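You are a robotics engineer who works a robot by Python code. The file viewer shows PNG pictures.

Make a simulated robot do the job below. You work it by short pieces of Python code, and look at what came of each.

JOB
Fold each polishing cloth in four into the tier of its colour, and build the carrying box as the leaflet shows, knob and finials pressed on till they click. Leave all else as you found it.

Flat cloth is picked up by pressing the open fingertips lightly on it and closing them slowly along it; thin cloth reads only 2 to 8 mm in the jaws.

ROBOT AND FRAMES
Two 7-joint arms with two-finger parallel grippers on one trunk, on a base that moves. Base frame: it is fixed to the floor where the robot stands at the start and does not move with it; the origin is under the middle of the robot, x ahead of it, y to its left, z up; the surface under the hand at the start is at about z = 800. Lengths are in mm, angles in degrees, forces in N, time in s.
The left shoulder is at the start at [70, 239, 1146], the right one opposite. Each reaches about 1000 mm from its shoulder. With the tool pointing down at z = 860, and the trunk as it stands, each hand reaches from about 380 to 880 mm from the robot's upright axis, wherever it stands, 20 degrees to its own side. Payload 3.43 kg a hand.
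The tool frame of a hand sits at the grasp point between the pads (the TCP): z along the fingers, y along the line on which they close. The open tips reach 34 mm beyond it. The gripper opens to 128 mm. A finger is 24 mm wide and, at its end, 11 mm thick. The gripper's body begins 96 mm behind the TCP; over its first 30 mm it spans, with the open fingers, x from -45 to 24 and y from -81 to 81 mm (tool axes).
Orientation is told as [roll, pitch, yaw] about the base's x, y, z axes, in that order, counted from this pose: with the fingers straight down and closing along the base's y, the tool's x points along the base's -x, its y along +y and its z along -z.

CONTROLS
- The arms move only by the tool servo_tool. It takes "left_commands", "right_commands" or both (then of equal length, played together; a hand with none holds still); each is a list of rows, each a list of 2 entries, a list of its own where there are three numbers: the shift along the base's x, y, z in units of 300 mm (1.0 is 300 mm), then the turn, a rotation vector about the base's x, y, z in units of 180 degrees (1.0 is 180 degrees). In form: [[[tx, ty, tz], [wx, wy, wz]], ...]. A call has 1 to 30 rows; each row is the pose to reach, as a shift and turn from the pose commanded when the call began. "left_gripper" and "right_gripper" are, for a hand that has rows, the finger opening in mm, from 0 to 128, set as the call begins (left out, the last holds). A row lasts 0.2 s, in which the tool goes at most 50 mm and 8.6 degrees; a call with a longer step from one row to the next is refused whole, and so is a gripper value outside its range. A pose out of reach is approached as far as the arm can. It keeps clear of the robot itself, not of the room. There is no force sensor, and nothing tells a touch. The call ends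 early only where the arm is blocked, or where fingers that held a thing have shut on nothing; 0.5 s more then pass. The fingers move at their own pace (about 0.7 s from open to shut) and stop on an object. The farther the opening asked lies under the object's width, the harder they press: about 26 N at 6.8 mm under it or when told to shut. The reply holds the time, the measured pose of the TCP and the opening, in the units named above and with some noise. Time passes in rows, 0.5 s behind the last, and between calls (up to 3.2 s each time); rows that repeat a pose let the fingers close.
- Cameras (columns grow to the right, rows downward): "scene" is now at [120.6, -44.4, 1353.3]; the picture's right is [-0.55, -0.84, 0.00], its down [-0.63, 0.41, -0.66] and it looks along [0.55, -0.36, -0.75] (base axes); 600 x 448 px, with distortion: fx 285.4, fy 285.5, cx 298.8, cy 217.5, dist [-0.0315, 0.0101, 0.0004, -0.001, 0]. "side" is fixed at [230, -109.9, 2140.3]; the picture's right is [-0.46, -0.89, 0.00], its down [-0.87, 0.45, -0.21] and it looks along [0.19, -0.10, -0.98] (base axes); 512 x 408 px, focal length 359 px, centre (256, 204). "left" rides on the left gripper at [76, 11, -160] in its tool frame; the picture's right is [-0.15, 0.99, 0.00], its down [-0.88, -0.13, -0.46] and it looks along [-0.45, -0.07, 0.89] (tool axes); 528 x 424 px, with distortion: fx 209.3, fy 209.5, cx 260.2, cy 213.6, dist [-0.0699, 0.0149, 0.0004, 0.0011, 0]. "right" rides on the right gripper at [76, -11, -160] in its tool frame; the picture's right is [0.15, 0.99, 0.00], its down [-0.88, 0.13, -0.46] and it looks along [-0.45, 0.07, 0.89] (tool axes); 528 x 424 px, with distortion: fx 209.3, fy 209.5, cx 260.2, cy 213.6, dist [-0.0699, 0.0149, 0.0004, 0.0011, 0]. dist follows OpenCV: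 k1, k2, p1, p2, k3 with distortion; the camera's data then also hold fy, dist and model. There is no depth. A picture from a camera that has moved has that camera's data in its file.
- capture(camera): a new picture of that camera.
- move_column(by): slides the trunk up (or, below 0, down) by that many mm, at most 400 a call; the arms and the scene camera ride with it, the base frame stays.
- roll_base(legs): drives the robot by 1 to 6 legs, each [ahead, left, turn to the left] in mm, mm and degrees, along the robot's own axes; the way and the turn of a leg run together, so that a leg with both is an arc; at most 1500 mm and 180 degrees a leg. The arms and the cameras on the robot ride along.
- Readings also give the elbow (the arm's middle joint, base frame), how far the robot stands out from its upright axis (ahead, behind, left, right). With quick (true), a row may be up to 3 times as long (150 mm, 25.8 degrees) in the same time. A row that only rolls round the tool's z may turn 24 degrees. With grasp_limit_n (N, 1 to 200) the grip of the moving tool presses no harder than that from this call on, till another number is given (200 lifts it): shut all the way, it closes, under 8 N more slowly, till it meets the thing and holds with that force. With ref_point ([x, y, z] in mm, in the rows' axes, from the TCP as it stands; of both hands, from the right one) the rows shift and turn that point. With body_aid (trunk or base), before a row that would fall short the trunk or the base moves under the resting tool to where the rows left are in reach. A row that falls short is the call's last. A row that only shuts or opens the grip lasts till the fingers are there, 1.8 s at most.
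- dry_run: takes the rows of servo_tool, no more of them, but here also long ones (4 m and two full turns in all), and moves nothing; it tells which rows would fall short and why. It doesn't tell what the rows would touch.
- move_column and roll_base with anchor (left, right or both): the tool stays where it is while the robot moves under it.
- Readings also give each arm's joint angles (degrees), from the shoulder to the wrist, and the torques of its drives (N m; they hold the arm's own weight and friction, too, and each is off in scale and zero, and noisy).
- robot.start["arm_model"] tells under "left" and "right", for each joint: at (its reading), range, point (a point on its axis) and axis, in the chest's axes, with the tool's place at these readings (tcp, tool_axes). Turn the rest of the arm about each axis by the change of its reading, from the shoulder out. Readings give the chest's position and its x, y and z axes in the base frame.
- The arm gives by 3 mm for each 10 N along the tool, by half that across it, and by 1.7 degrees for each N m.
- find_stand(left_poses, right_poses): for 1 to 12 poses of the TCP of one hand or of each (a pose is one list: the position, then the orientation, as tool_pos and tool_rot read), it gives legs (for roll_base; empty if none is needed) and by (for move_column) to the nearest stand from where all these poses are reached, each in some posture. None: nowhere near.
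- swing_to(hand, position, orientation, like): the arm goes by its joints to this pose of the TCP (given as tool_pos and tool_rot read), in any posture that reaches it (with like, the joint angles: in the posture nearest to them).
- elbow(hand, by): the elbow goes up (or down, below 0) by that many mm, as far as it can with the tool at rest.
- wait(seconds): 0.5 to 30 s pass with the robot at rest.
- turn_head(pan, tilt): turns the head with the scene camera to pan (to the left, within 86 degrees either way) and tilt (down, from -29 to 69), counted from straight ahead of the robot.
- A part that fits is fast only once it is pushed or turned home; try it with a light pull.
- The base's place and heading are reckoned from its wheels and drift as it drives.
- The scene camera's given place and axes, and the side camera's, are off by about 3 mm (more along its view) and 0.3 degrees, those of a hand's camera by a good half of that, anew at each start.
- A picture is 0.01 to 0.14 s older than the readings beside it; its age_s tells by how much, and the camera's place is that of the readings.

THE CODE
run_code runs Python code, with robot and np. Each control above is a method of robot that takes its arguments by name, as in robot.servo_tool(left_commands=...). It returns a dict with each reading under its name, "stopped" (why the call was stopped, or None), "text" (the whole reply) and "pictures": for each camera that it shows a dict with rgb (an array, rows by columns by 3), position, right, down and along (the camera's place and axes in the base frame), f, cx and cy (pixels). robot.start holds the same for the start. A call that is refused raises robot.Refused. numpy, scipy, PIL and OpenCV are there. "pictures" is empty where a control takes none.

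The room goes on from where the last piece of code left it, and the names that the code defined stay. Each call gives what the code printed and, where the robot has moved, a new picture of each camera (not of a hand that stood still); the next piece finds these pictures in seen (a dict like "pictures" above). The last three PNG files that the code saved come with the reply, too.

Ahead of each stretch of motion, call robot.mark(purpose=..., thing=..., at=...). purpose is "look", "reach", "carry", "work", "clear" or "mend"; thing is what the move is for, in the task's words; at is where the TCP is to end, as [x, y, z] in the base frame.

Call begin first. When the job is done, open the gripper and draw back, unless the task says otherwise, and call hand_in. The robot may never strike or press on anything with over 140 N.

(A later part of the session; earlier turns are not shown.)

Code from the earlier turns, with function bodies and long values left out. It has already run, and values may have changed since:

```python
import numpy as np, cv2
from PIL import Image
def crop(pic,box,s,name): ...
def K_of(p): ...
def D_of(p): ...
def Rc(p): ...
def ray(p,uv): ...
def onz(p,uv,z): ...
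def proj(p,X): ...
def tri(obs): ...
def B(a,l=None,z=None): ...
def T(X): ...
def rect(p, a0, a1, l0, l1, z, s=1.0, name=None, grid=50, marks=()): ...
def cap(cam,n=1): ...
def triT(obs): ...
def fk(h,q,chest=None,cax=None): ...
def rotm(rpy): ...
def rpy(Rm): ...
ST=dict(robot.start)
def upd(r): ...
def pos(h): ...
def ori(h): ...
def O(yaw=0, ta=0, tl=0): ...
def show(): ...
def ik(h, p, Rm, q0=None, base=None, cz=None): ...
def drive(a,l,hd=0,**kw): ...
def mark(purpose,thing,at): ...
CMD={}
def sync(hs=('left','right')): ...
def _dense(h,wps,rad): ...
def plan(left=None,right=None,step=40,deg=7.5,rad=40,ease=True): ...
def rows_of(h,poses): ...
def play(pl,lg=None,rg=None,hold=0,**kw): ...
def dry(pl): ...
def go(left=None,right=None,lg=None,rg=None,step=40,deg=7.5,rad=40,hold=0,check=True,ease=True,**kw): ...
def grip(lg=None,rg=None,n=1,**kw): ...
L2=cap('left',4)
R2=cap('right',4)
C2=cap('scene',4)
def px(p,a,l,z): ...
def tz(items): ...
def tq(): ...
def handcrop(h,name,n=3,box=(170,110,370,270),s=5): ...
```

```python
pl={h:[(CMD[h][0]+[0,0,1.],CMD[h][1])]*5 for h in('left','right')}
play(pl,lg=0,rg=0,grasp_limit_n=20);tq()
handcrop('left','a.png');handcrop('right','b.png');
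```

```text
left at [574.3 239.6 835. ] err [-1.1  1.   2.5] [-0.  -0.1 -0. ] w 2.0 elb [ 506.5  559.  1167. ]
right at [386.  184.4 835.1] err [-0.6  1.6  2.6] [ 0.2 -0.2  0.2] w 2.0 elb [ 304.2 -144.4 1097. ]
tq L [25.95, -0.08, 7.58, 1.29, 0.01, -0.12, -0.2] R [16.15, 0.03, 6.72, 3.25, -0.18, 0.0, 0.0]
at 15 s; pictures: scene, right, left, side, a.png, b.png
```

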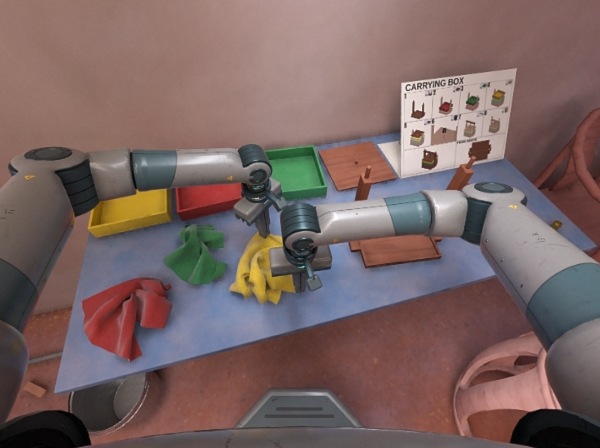

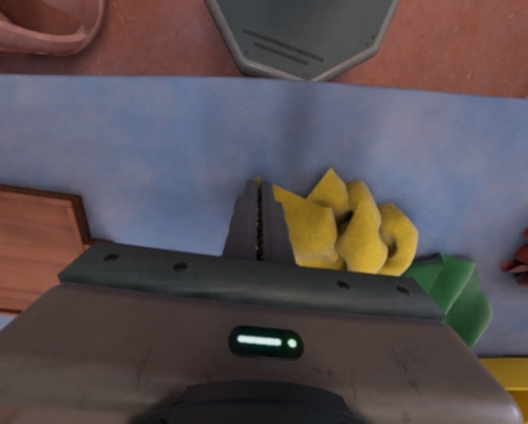

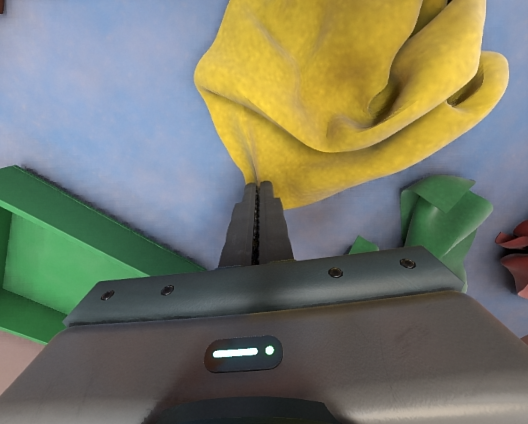

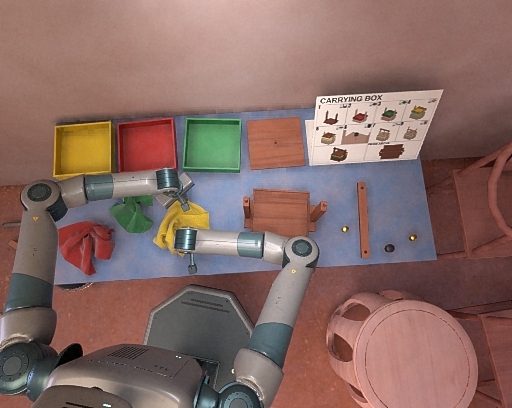

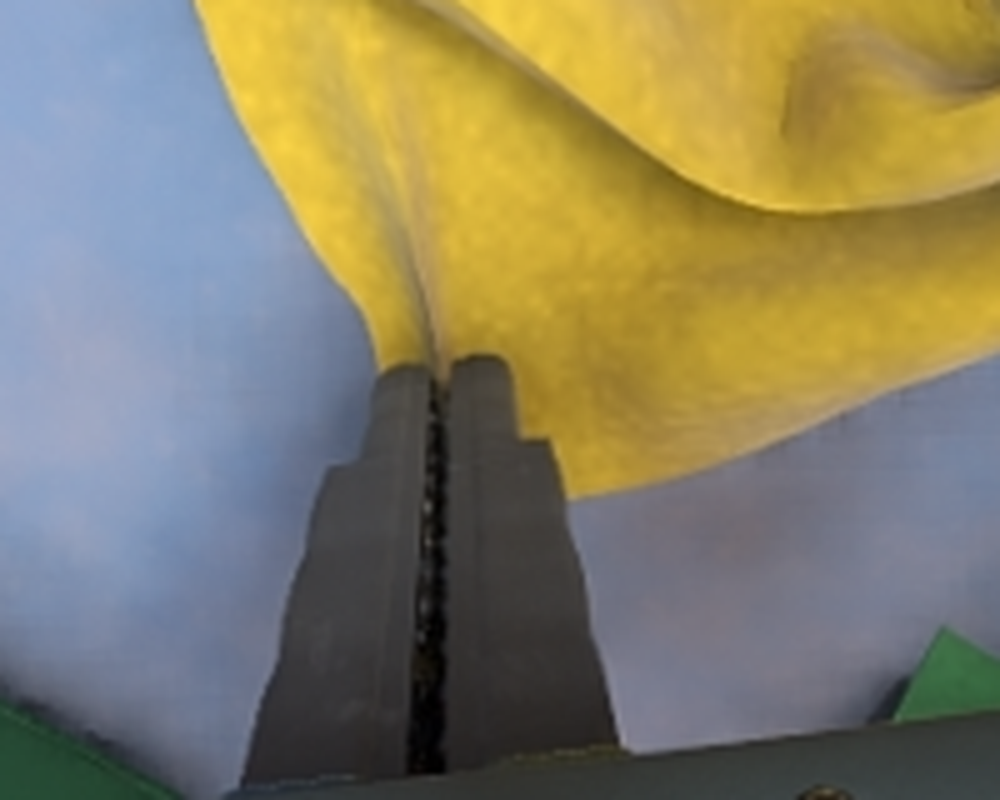

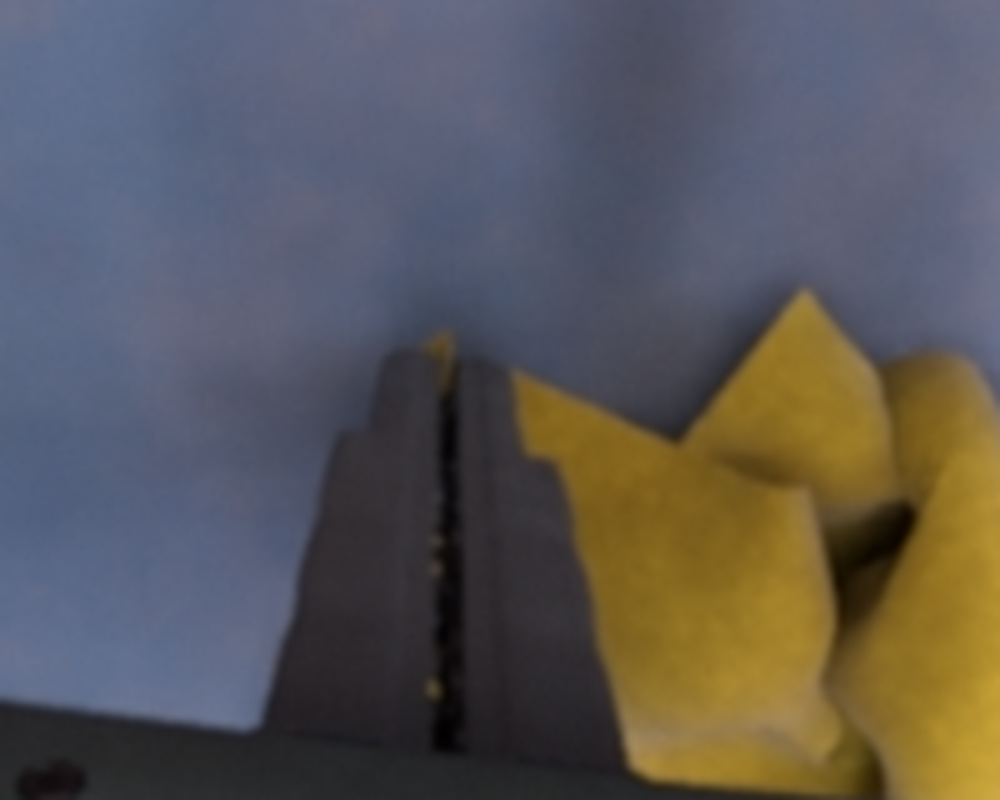

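```python
mark('work','yellow polishing cloth',(490,185,1160))
go(left=[((590,225,930),O(20)),((608,185,1160),O(0))],right=[((378,185,930),O(-4)),((370,185,1160),O(0))],step=35,grasp_limit_n=200);tq()
```

```text
left at [ 607.7  186.2 1161.1] err [-0.3  1.2  1.1] [-0.1  0.2  0.2] w 2.0 elb [ 520.   513.5 1356. ]
right at [ 369.5  185.4 1161.4] err [-0.5  0.4  1.4] [ 0.1  0.1 -0.2] w 2.0 elb [ 348.9 -146.7 1344. ]
tq L [32.06, -0.57, 9.77, -0.41, -0.01, 0.0, -0.13] R [19.52, -0.36, 8.73, -2.95, 0.05, 0.01, 0.07]
at 18 s; pictures: scene, right, left, side
```

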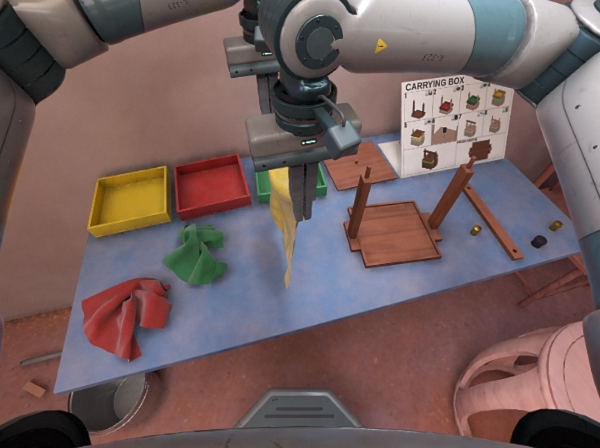

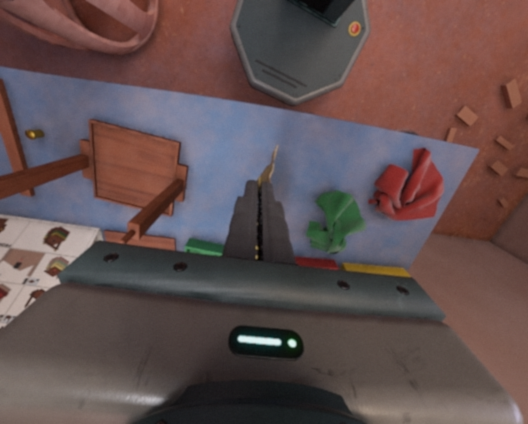

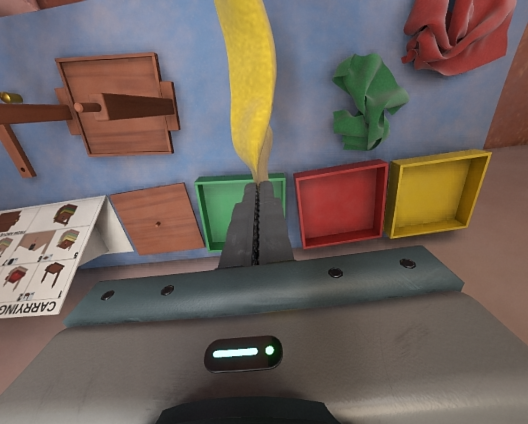

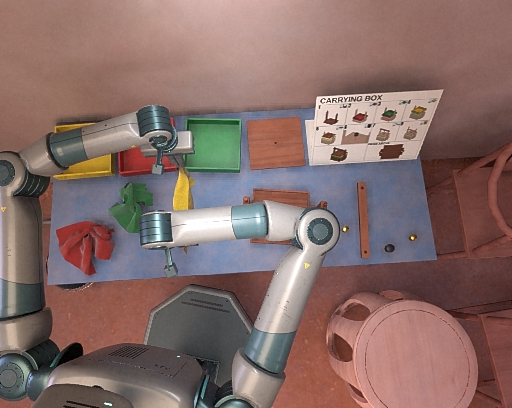

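```python
L3=cap('left',4);R3=cap('right',4);C3=cap('scene',4);S3=cap('side',4)
def multi(items,name,s=6):
    ims=[]
    for p,box in items:
        x0,y0,x1,y1=box
        im=np.array(Image.fromarray(p['rgb']).crop(box).resize(((x1-x0)*s,(y1-y0)*s),Image.BICUBIC))
        for x in range((x0+9)//10*10,x1,10):
            X=int((x-x0+.5)*s);cv2.line(im,(X,0),(X,6),(255,255,255),1)
            if x%20==0:cv2.putText(im,str(x),(X-12,18),0,.4,(255,255,255),1,cv2.LINE_AA)
        for y in range((y0+9)//10*10,y1,10):
            Y=int((y-y0+.5)*s);cv2.line(im,(0,Y),(6,Y),(255,255,255),1)
            if y%20==0:cv2.putText(im,str(y),(8,Y+4),0,.4,(255,255,255),1,cv2.LINE_AA)
        ims.append(im)
    H=max(i.shape[0] for i in ims)
    Image.fromarray(np.hstack([np.pad(i,((0,H-i.shape[0]),(0,0),(0,0))) for i in ims])).save(name)
    global MI;MI=(items,s)
def mp(X,Y):
    items,s=MI;off=0
    for p,(x0,y0,x1,y1) in items:
        w=(x1-x0)*s
        if X<off+w: return p,(x0+(X-off)/s-.5,y0+Y/s-.5)
        off+=w
multi([(C3,(255,140,320,300)),(R3,(235,120,300,200)),(L3,(205,0,295,200)),(S3,(160,150,210,270))],'a.png',5)
print(triT([(C3,(287,288)),(R3,(277,146))]))
```

```text
(array([360.1, 220.1, 875.8]), [0.1, 0.1])
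at 20 s; pictures: a.png
```

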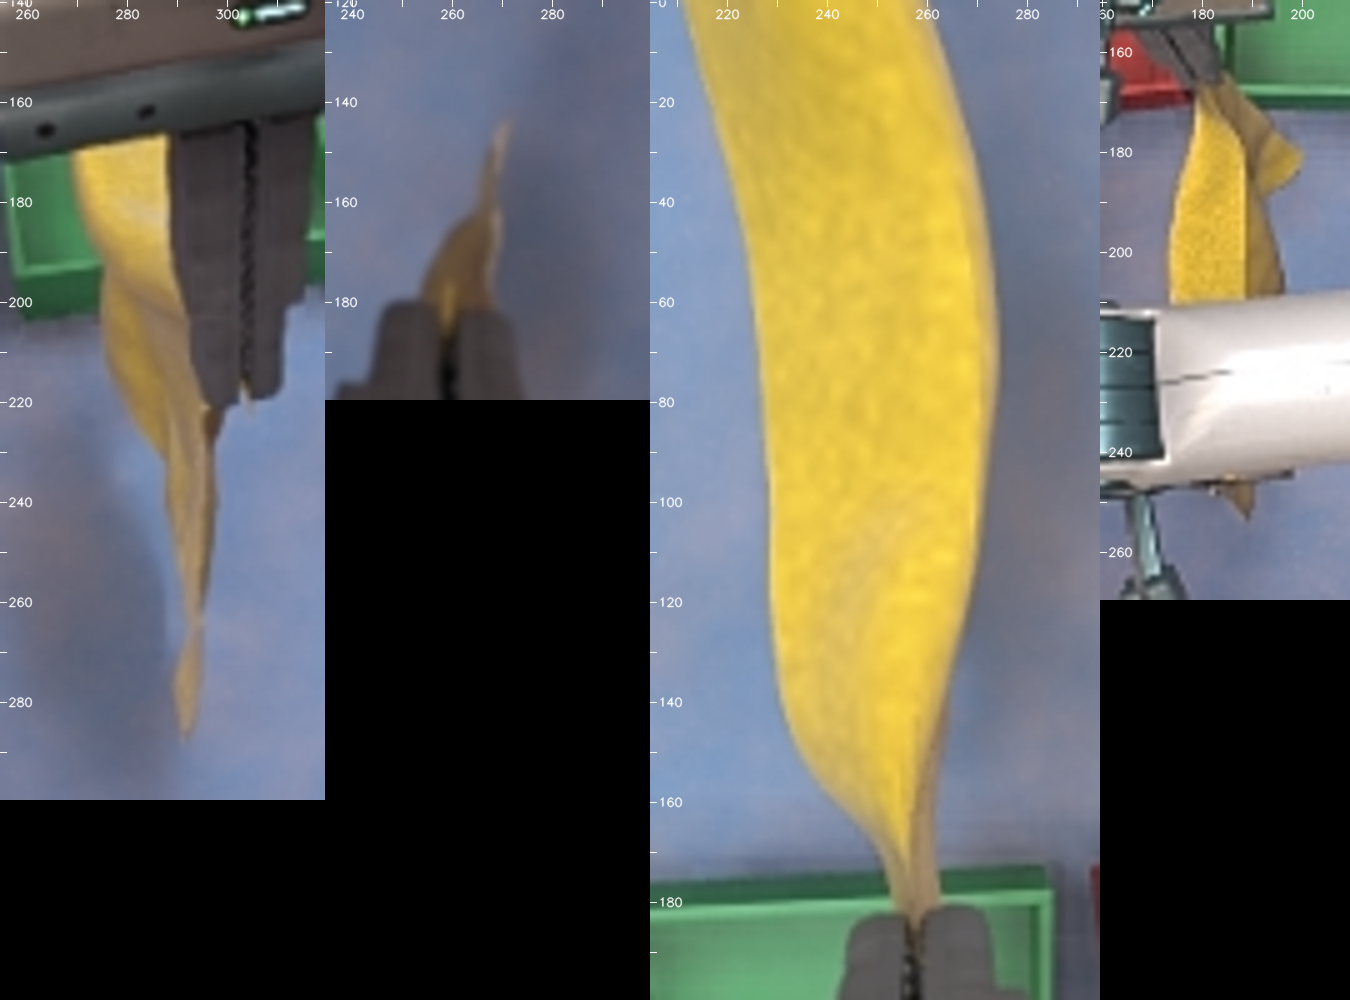

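```python
print('near',triT([mp(187,742),mp(510,120),mp(1250,520)]))
p,uv=mp(1303,152)
for z in(850,870,890): print('far',T(onz(p,uv,z)))
print('tipL side',px(S3,608,186,1127),'tipR',px(S3,370,185,1127))
# upper edge in left camera vs side
for uv in[(229,100),(226,60),(216,15)]:
    print([T(onz(L3,uv,z)) for z in(1127,1110,1090)])
for uv in[(174,200),(174,208),(177,185),(188.5,200)]:
    print('S',[T(onz(S3,uv,z)) for z in(1127,1090,1000)])
```

```text
near (array([360.6, 211.8, 875.4]), [3.7, 5.2, 9.0])
far [639.7 176.8 850. ]
far [633.7 174.  870. ]
far [627.7 171.1 890. ]
tipL side [183.1 164.3] tipR [185.1 244.7]
[array([ 523. ,  173.3, 1127. ]), array([ 522. ,  171.1, 1110. ]), array([ 521. ,  168.5, 1090. ])]
[array([ 494.8,  176.5, 1127. ]), array([ 491.4,  174.6, 1110. ]), array([ 487.4,  172.4, 1090. ])]
[array([ 465.9,  174.9, 1127. ]), array([ 459.9,  172.8, 1110. ]), array([ 452.9,  170.4, 1090. ])]
S [array([ 501.4,  214.4, 1127. ]), array([ 510.4,  222.5, 1090. ]), array([ 532.3,  242.3, 1000. ])]
S [array([ 477.7,  214.8, 1127. ]), array([ 485.9,  222.9, 1090. ]), array([ 505.7,  242.7, 1000. ])]
S [array([ 545.8,  205. , 1127. ]), array([ 556.5,  212.8, 1090. ]), array([ 582.3,  231.7, 1000. ])]
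S [array([ 498.7,  172.5, 1127. ]), array([ 507.7,  179.1, 1090. ]), array([ 529.3,  195.1, 1000. ])]
at 20 s; pictures: none, as the robot has not moved
```

```python
ZT=835.
mark('work','yellow polishing cloth',(490,320,ZT+90))
path=[(70,277),(190,225),(322,92)]
go(left=[(617,l,ZT+h) for l,h in path],right=[(361,l,ZT+h) for l,h in path],step=28,rad=30);tq()
L4=cap('left',3);R4=cap('right',3);C4=cap('scene',3)
rect(L4,300,680,50,400,801,3.,'a.png',grid=20);rect(R4,300,680,50,400,801,3.,'b.png',grid=20);rect(C4,300,680,50,400,801,3.,'c.png',grid=20);
```

```text
left at [616.2 323.1 928.2] err [-0.8  1.1  1.2] [ 0.  -0.1  0.2] w 2.0 elb [ 503.2  638.3 1228. ]
right at [360.6 322.9 927.7] err [-0.4  0.9  0.7] [ 0.   0.  -0.2] w 2.0 elb [ 380.3  -14.8 1173. ]
tq L [28.61, 0.29, 9.62, 0.96, 0.05, 0.06, -0.18] R [17.87, -2.1, 9.45, 3.1, -0.14, -0.07, -0.02]
at 24 s; pictures: scene, right, left, side, a.png, b.png, c.png
```

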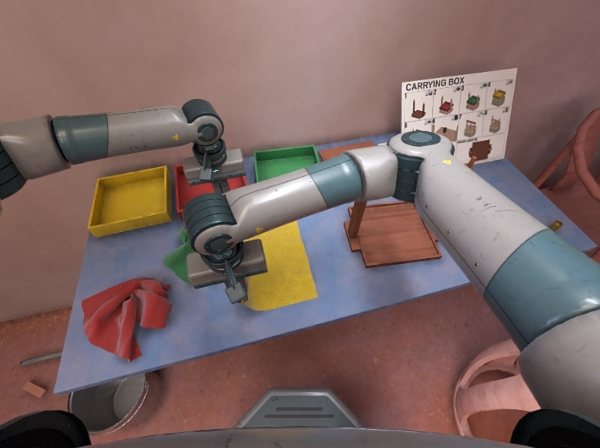

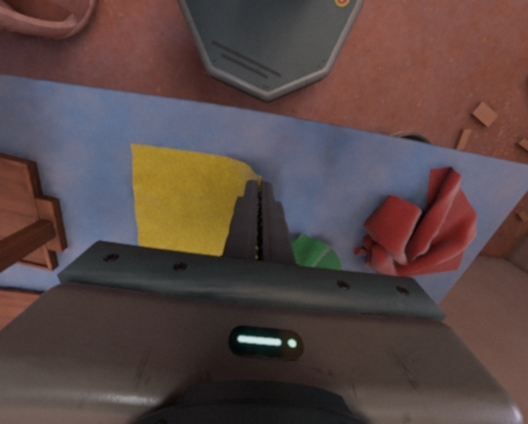

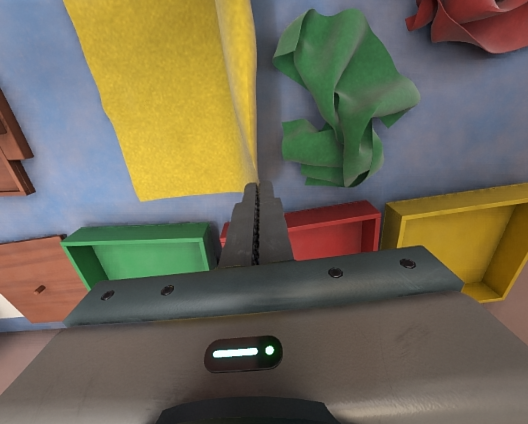

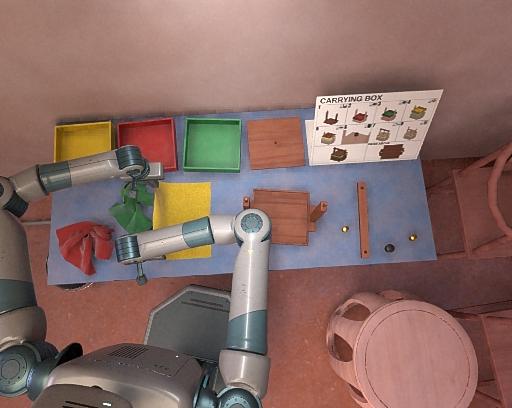

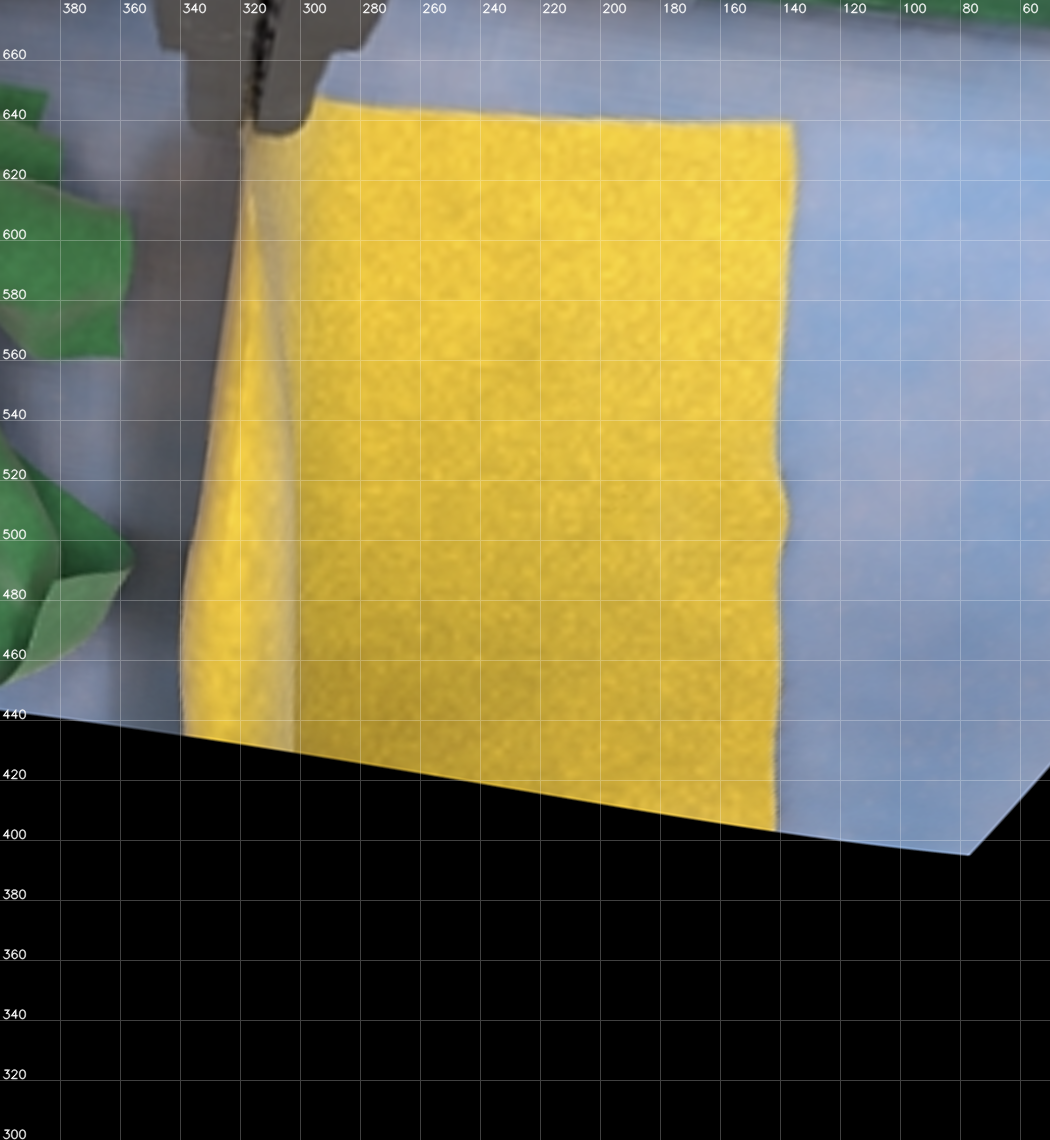

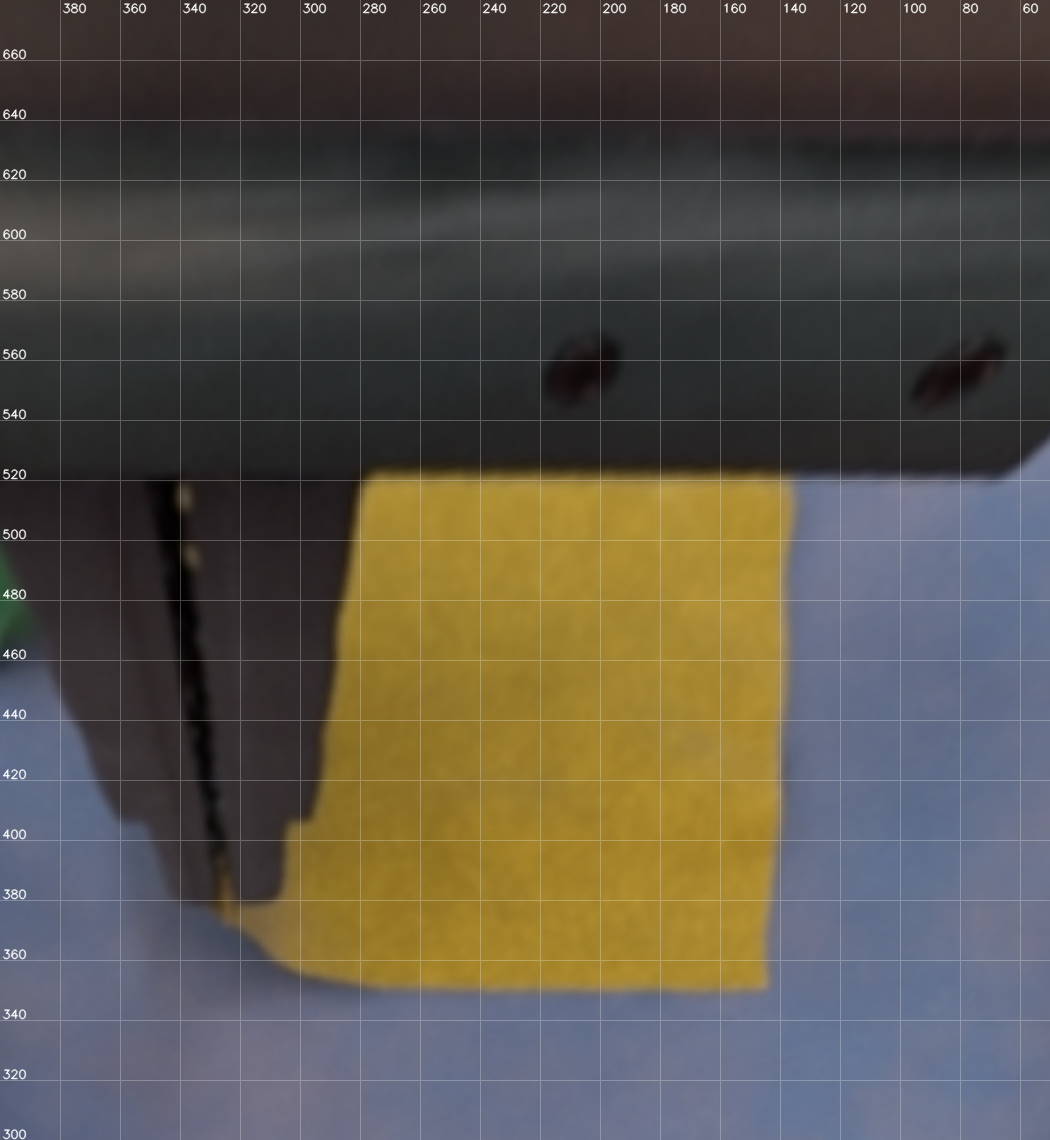

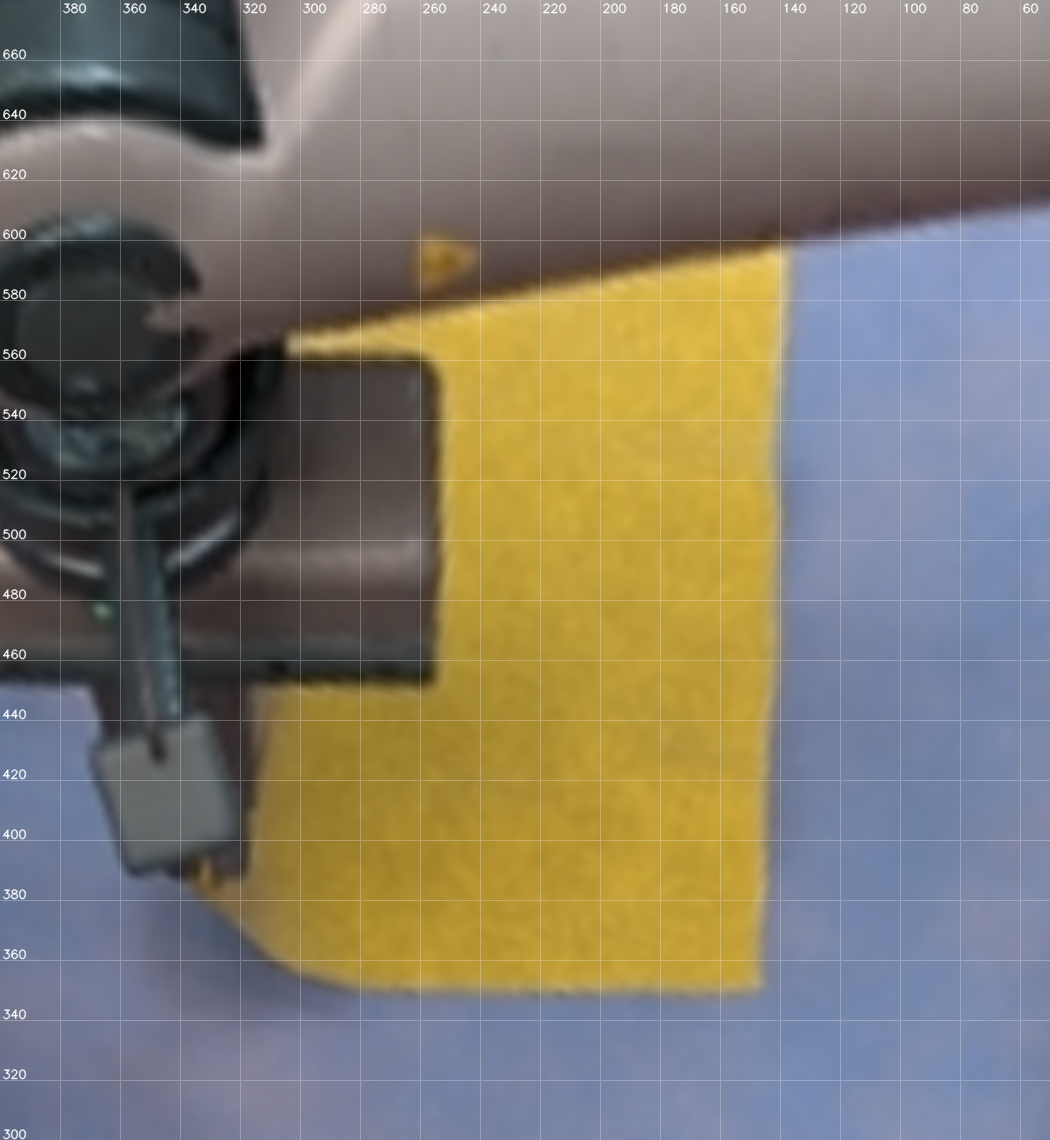

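```python
mark('work','yellow polishing cloth',(490,180,ZT+6))
go(left=[(617,275,ZT+88),(617,205,ZT+35),(617,176,ZT+5)],right=[(362,280,ZT+88),(362,209,ZT+35),(362,180,ZT+5)],step=25,rad=40);tq()
L5=cap('left',3);R5=cap('right',3)
rect(L5,420,680,80,340,803,4.,'a.png',grid=20);rect(R5,300,560,80,340,803,4.,'b.png',grid=20);
```

```text
left at [615.6 176.5 840.6] err [-1.4  0.5  0.6] [0.1 0.  0.2] w 2.0 elb [ 510.2  486.2 1173. ]
right at [361.2 181.  841.2] err [-0.8  1.   1.2] [ 0.1  0.1 -0.2] w 2.0 elb [ 322.8 -149.5 1139. ]
tq L [30.94, -0.28, 8.76, 1.62, -0.03, -0.07, -0.15] R [18.48, -1.44, 8.63, 4.18, -0.02, 0.03, 0.1]
at 27 s; pictures: scene, right, left, side, a.png, b.png
```

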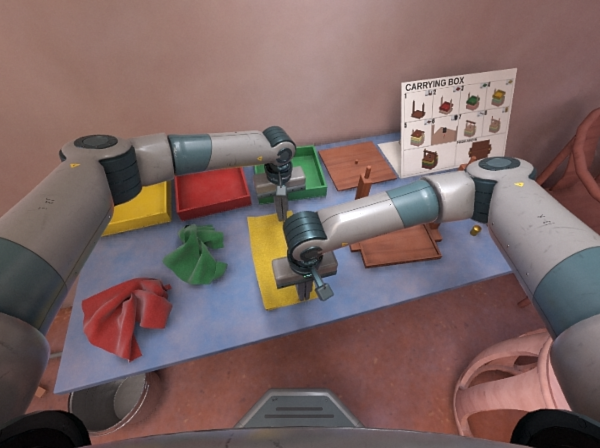

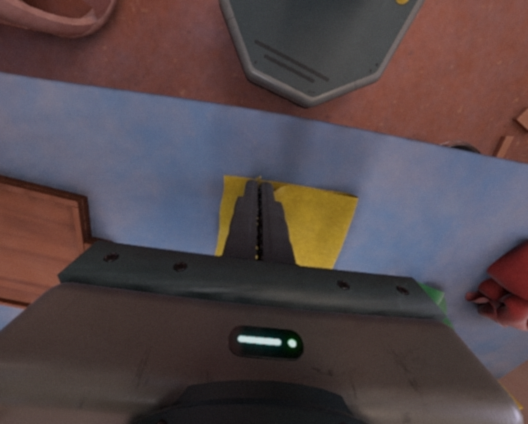

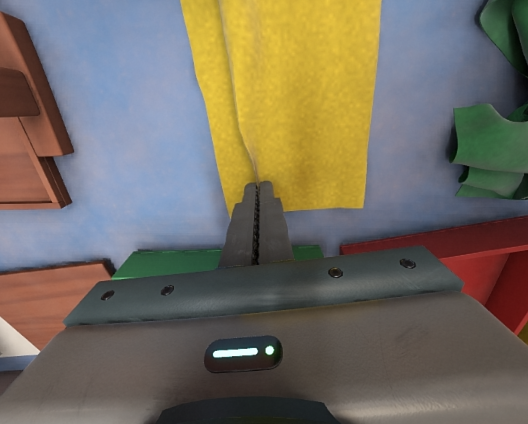

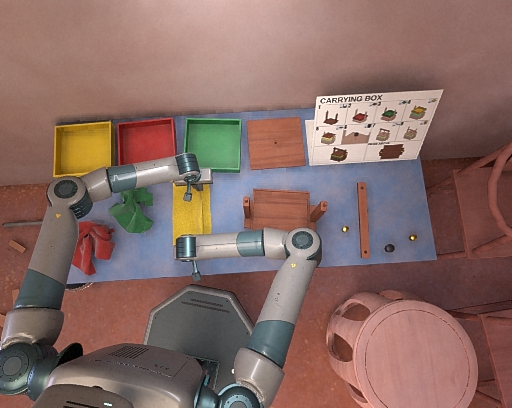

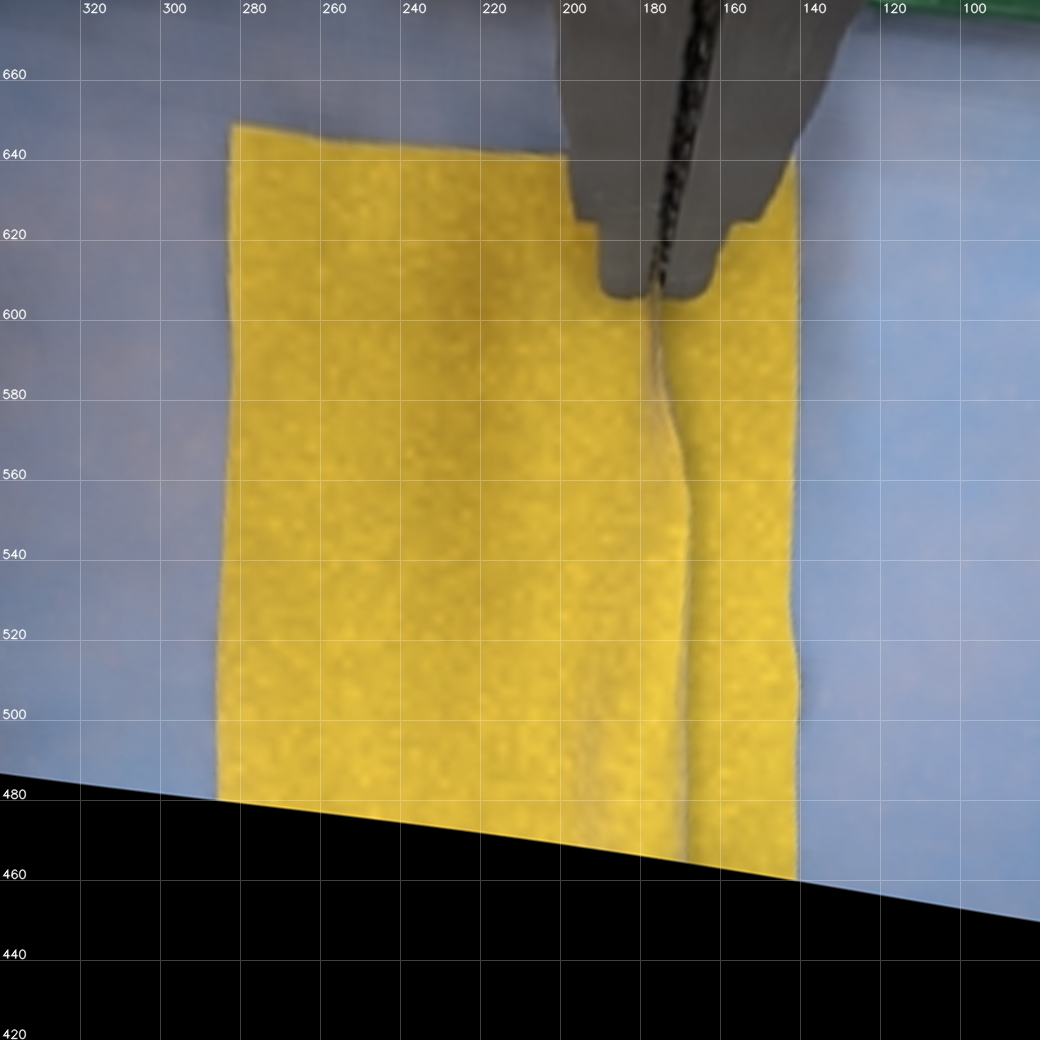

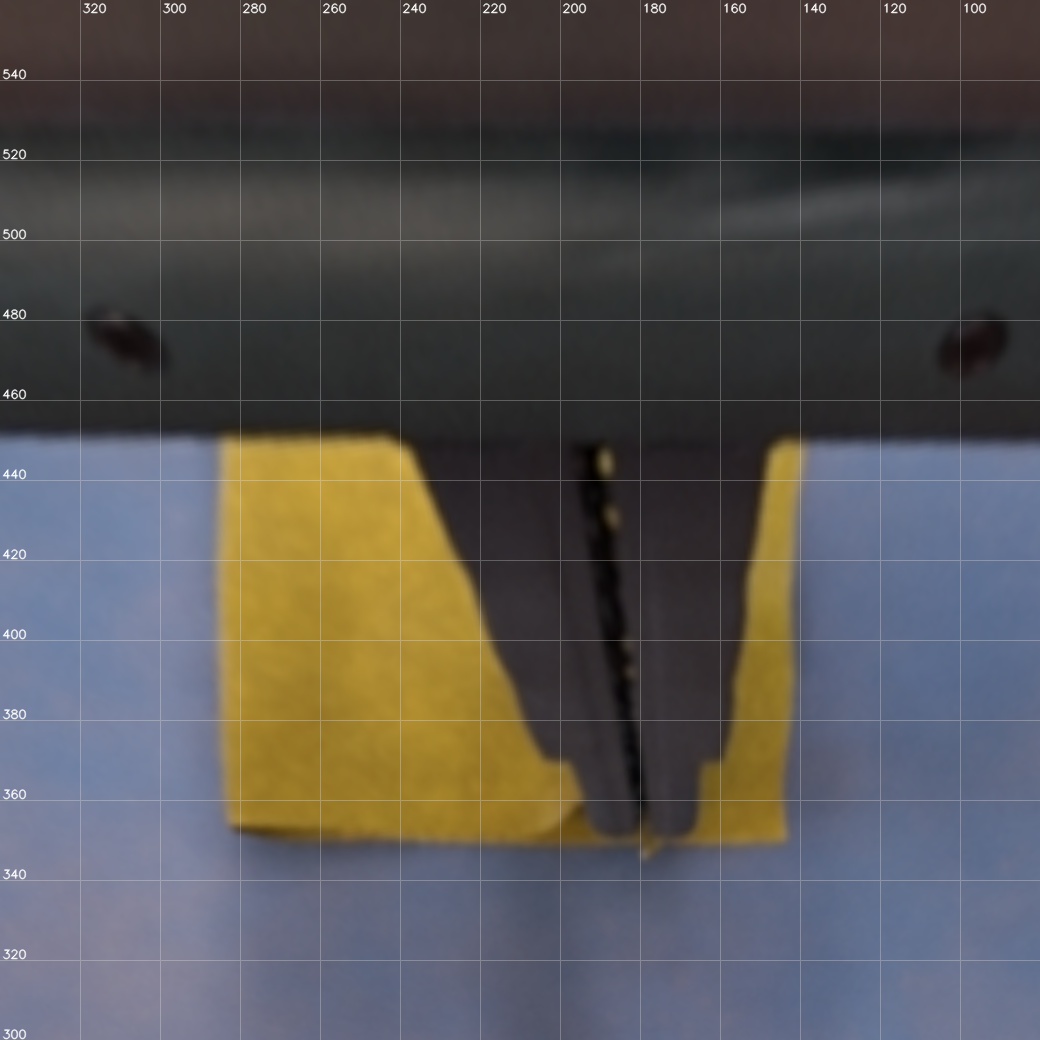

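```python
mark('clear','yellow polishing cloth',(490,178,ZT+50))
pl=plan(left=[(617,176,ZT+6),(612,176,ZT+50)],right=[(362,180,ZT+6),(362,180,ZT+50)],step=20)
pl={h:[CMD[h]]*3+v for h,v in pl.items()}
play(pl,lg=50,rg=50,grasp_limit_n=20)
L5=cap('left',3);R5=cap('right',3)
rect(L5,420,680,80,340,803,4.,'a.png',grid=20);rect(R5,300,560,80,340,803,4.,'b.png',grid=20);
```

```text
left at [610.8 177.2 885.5] err [-1.2  1.2  0.5] [0.1 0.  0.2] w 49.8 elb [ 516.9  495.8 1198. ]
right at [361.  181.2 885.8] err [-1.   1.2  0.8] [ 0.1  0.1 -0.2] w 50.5 elb [ 330.7 -152.5 1165. ]
at 29 s; pictures: scene, right, left, side, a.png, b.png
```

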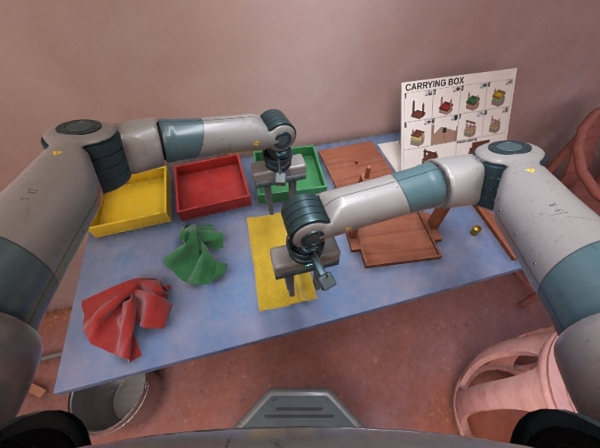

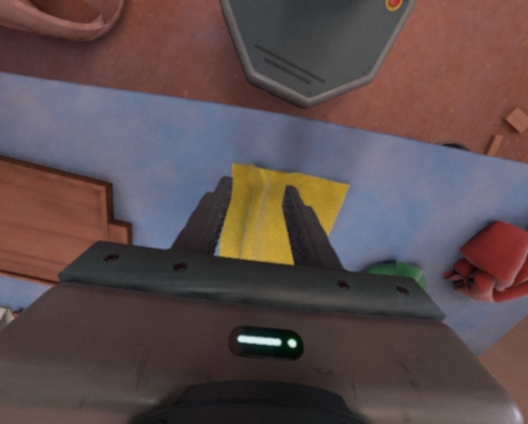

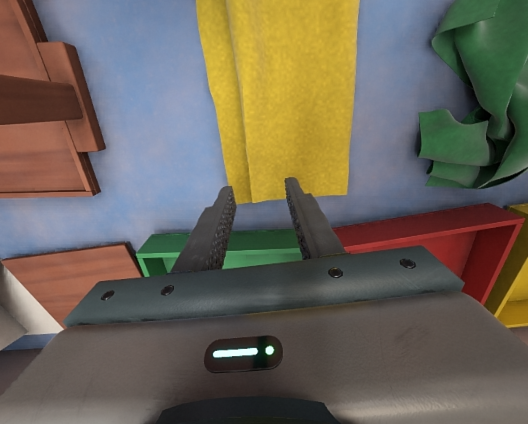

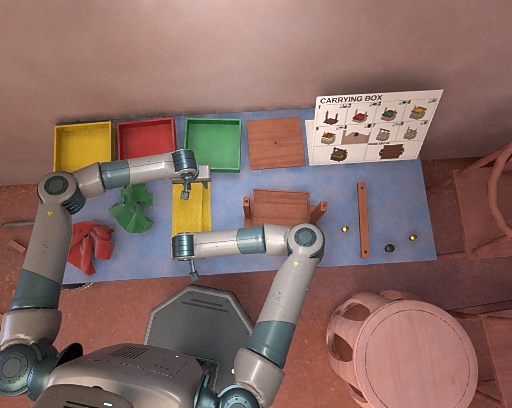

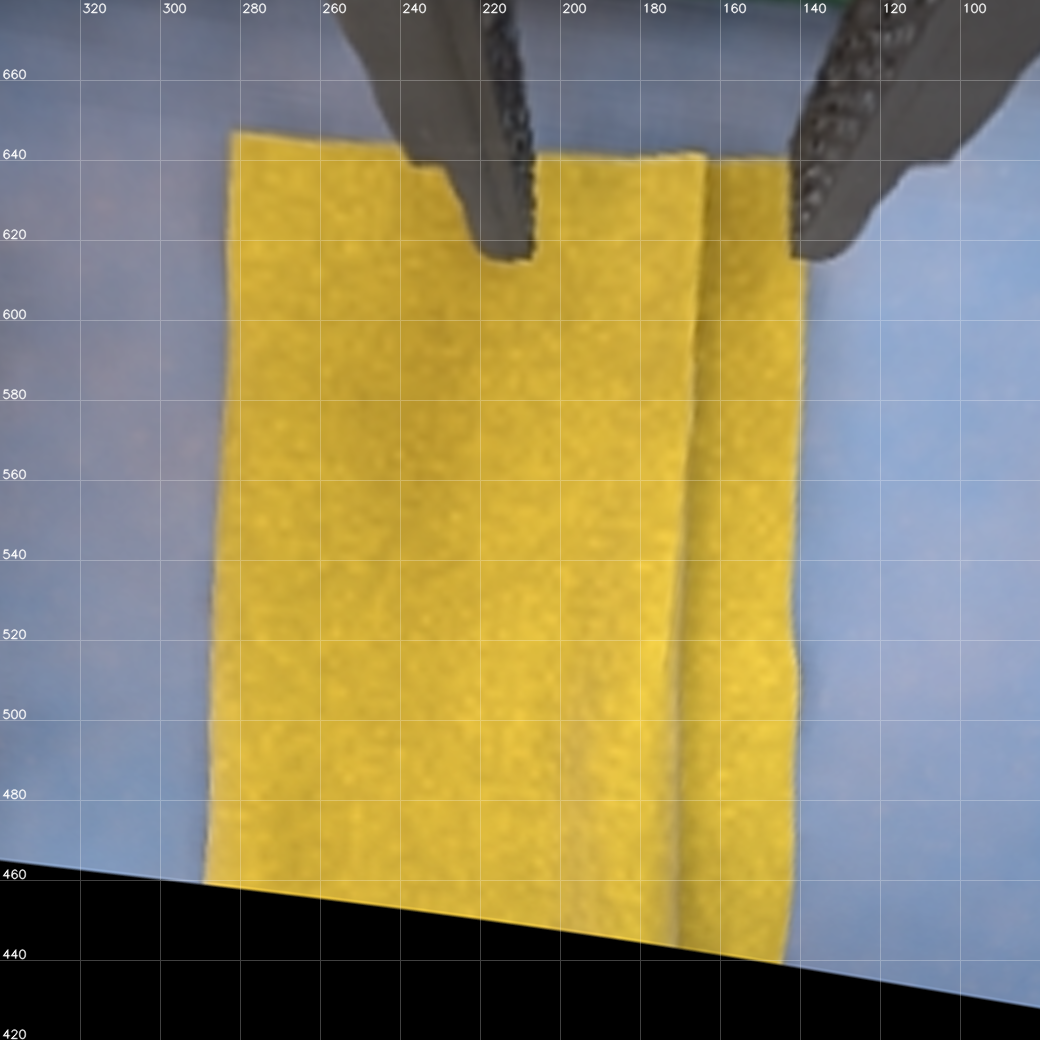

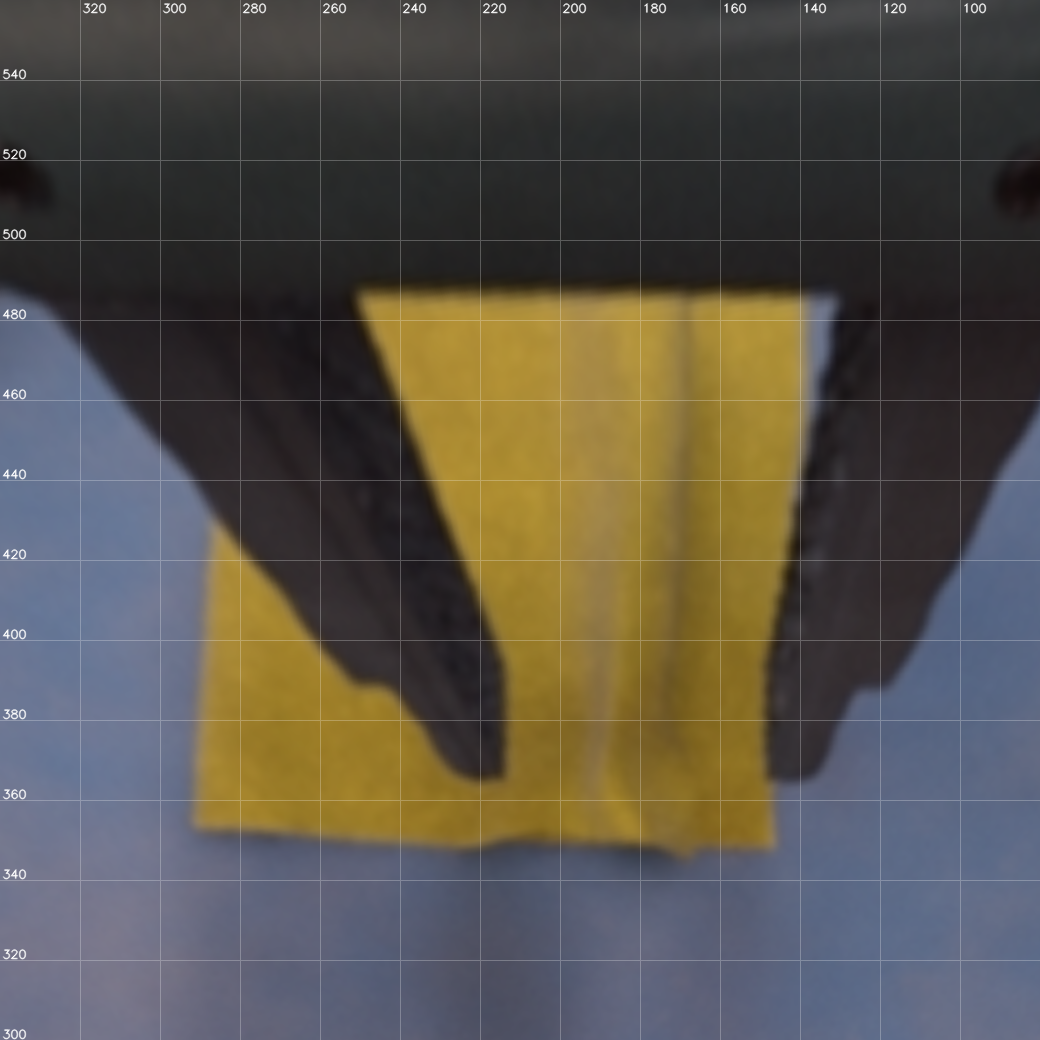

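```python
C5=cap('scene',8);L5=cap('left',8);R5=cap('right',8);S5=cap('side',8)
def enh(p,box,s,name,ch=None):
    x0,y0,x1,y1=box
    im=np.array(Image.fromarray(p['rgb']).crop(box).resize((int((x1-x0)*s),int((y1-y0)*s)),Image.BICUBIC)).astype(float)
    g=cv2.GaussianBlur(im,(0,0),s*5);im=np.clip(im+2.0*(im-g),0,255)
    Image.fromarray(im.astype(np.uint8)).save(name)
enh(L5,(190,0,310,215),5,'a.png');enh(R5,(215,150,330,265),9,'b.png');enh(C5,(240,200,330,320),9,'c.png')
```

```text
at 29 s; pictures: a.png, b.png, c.png
```

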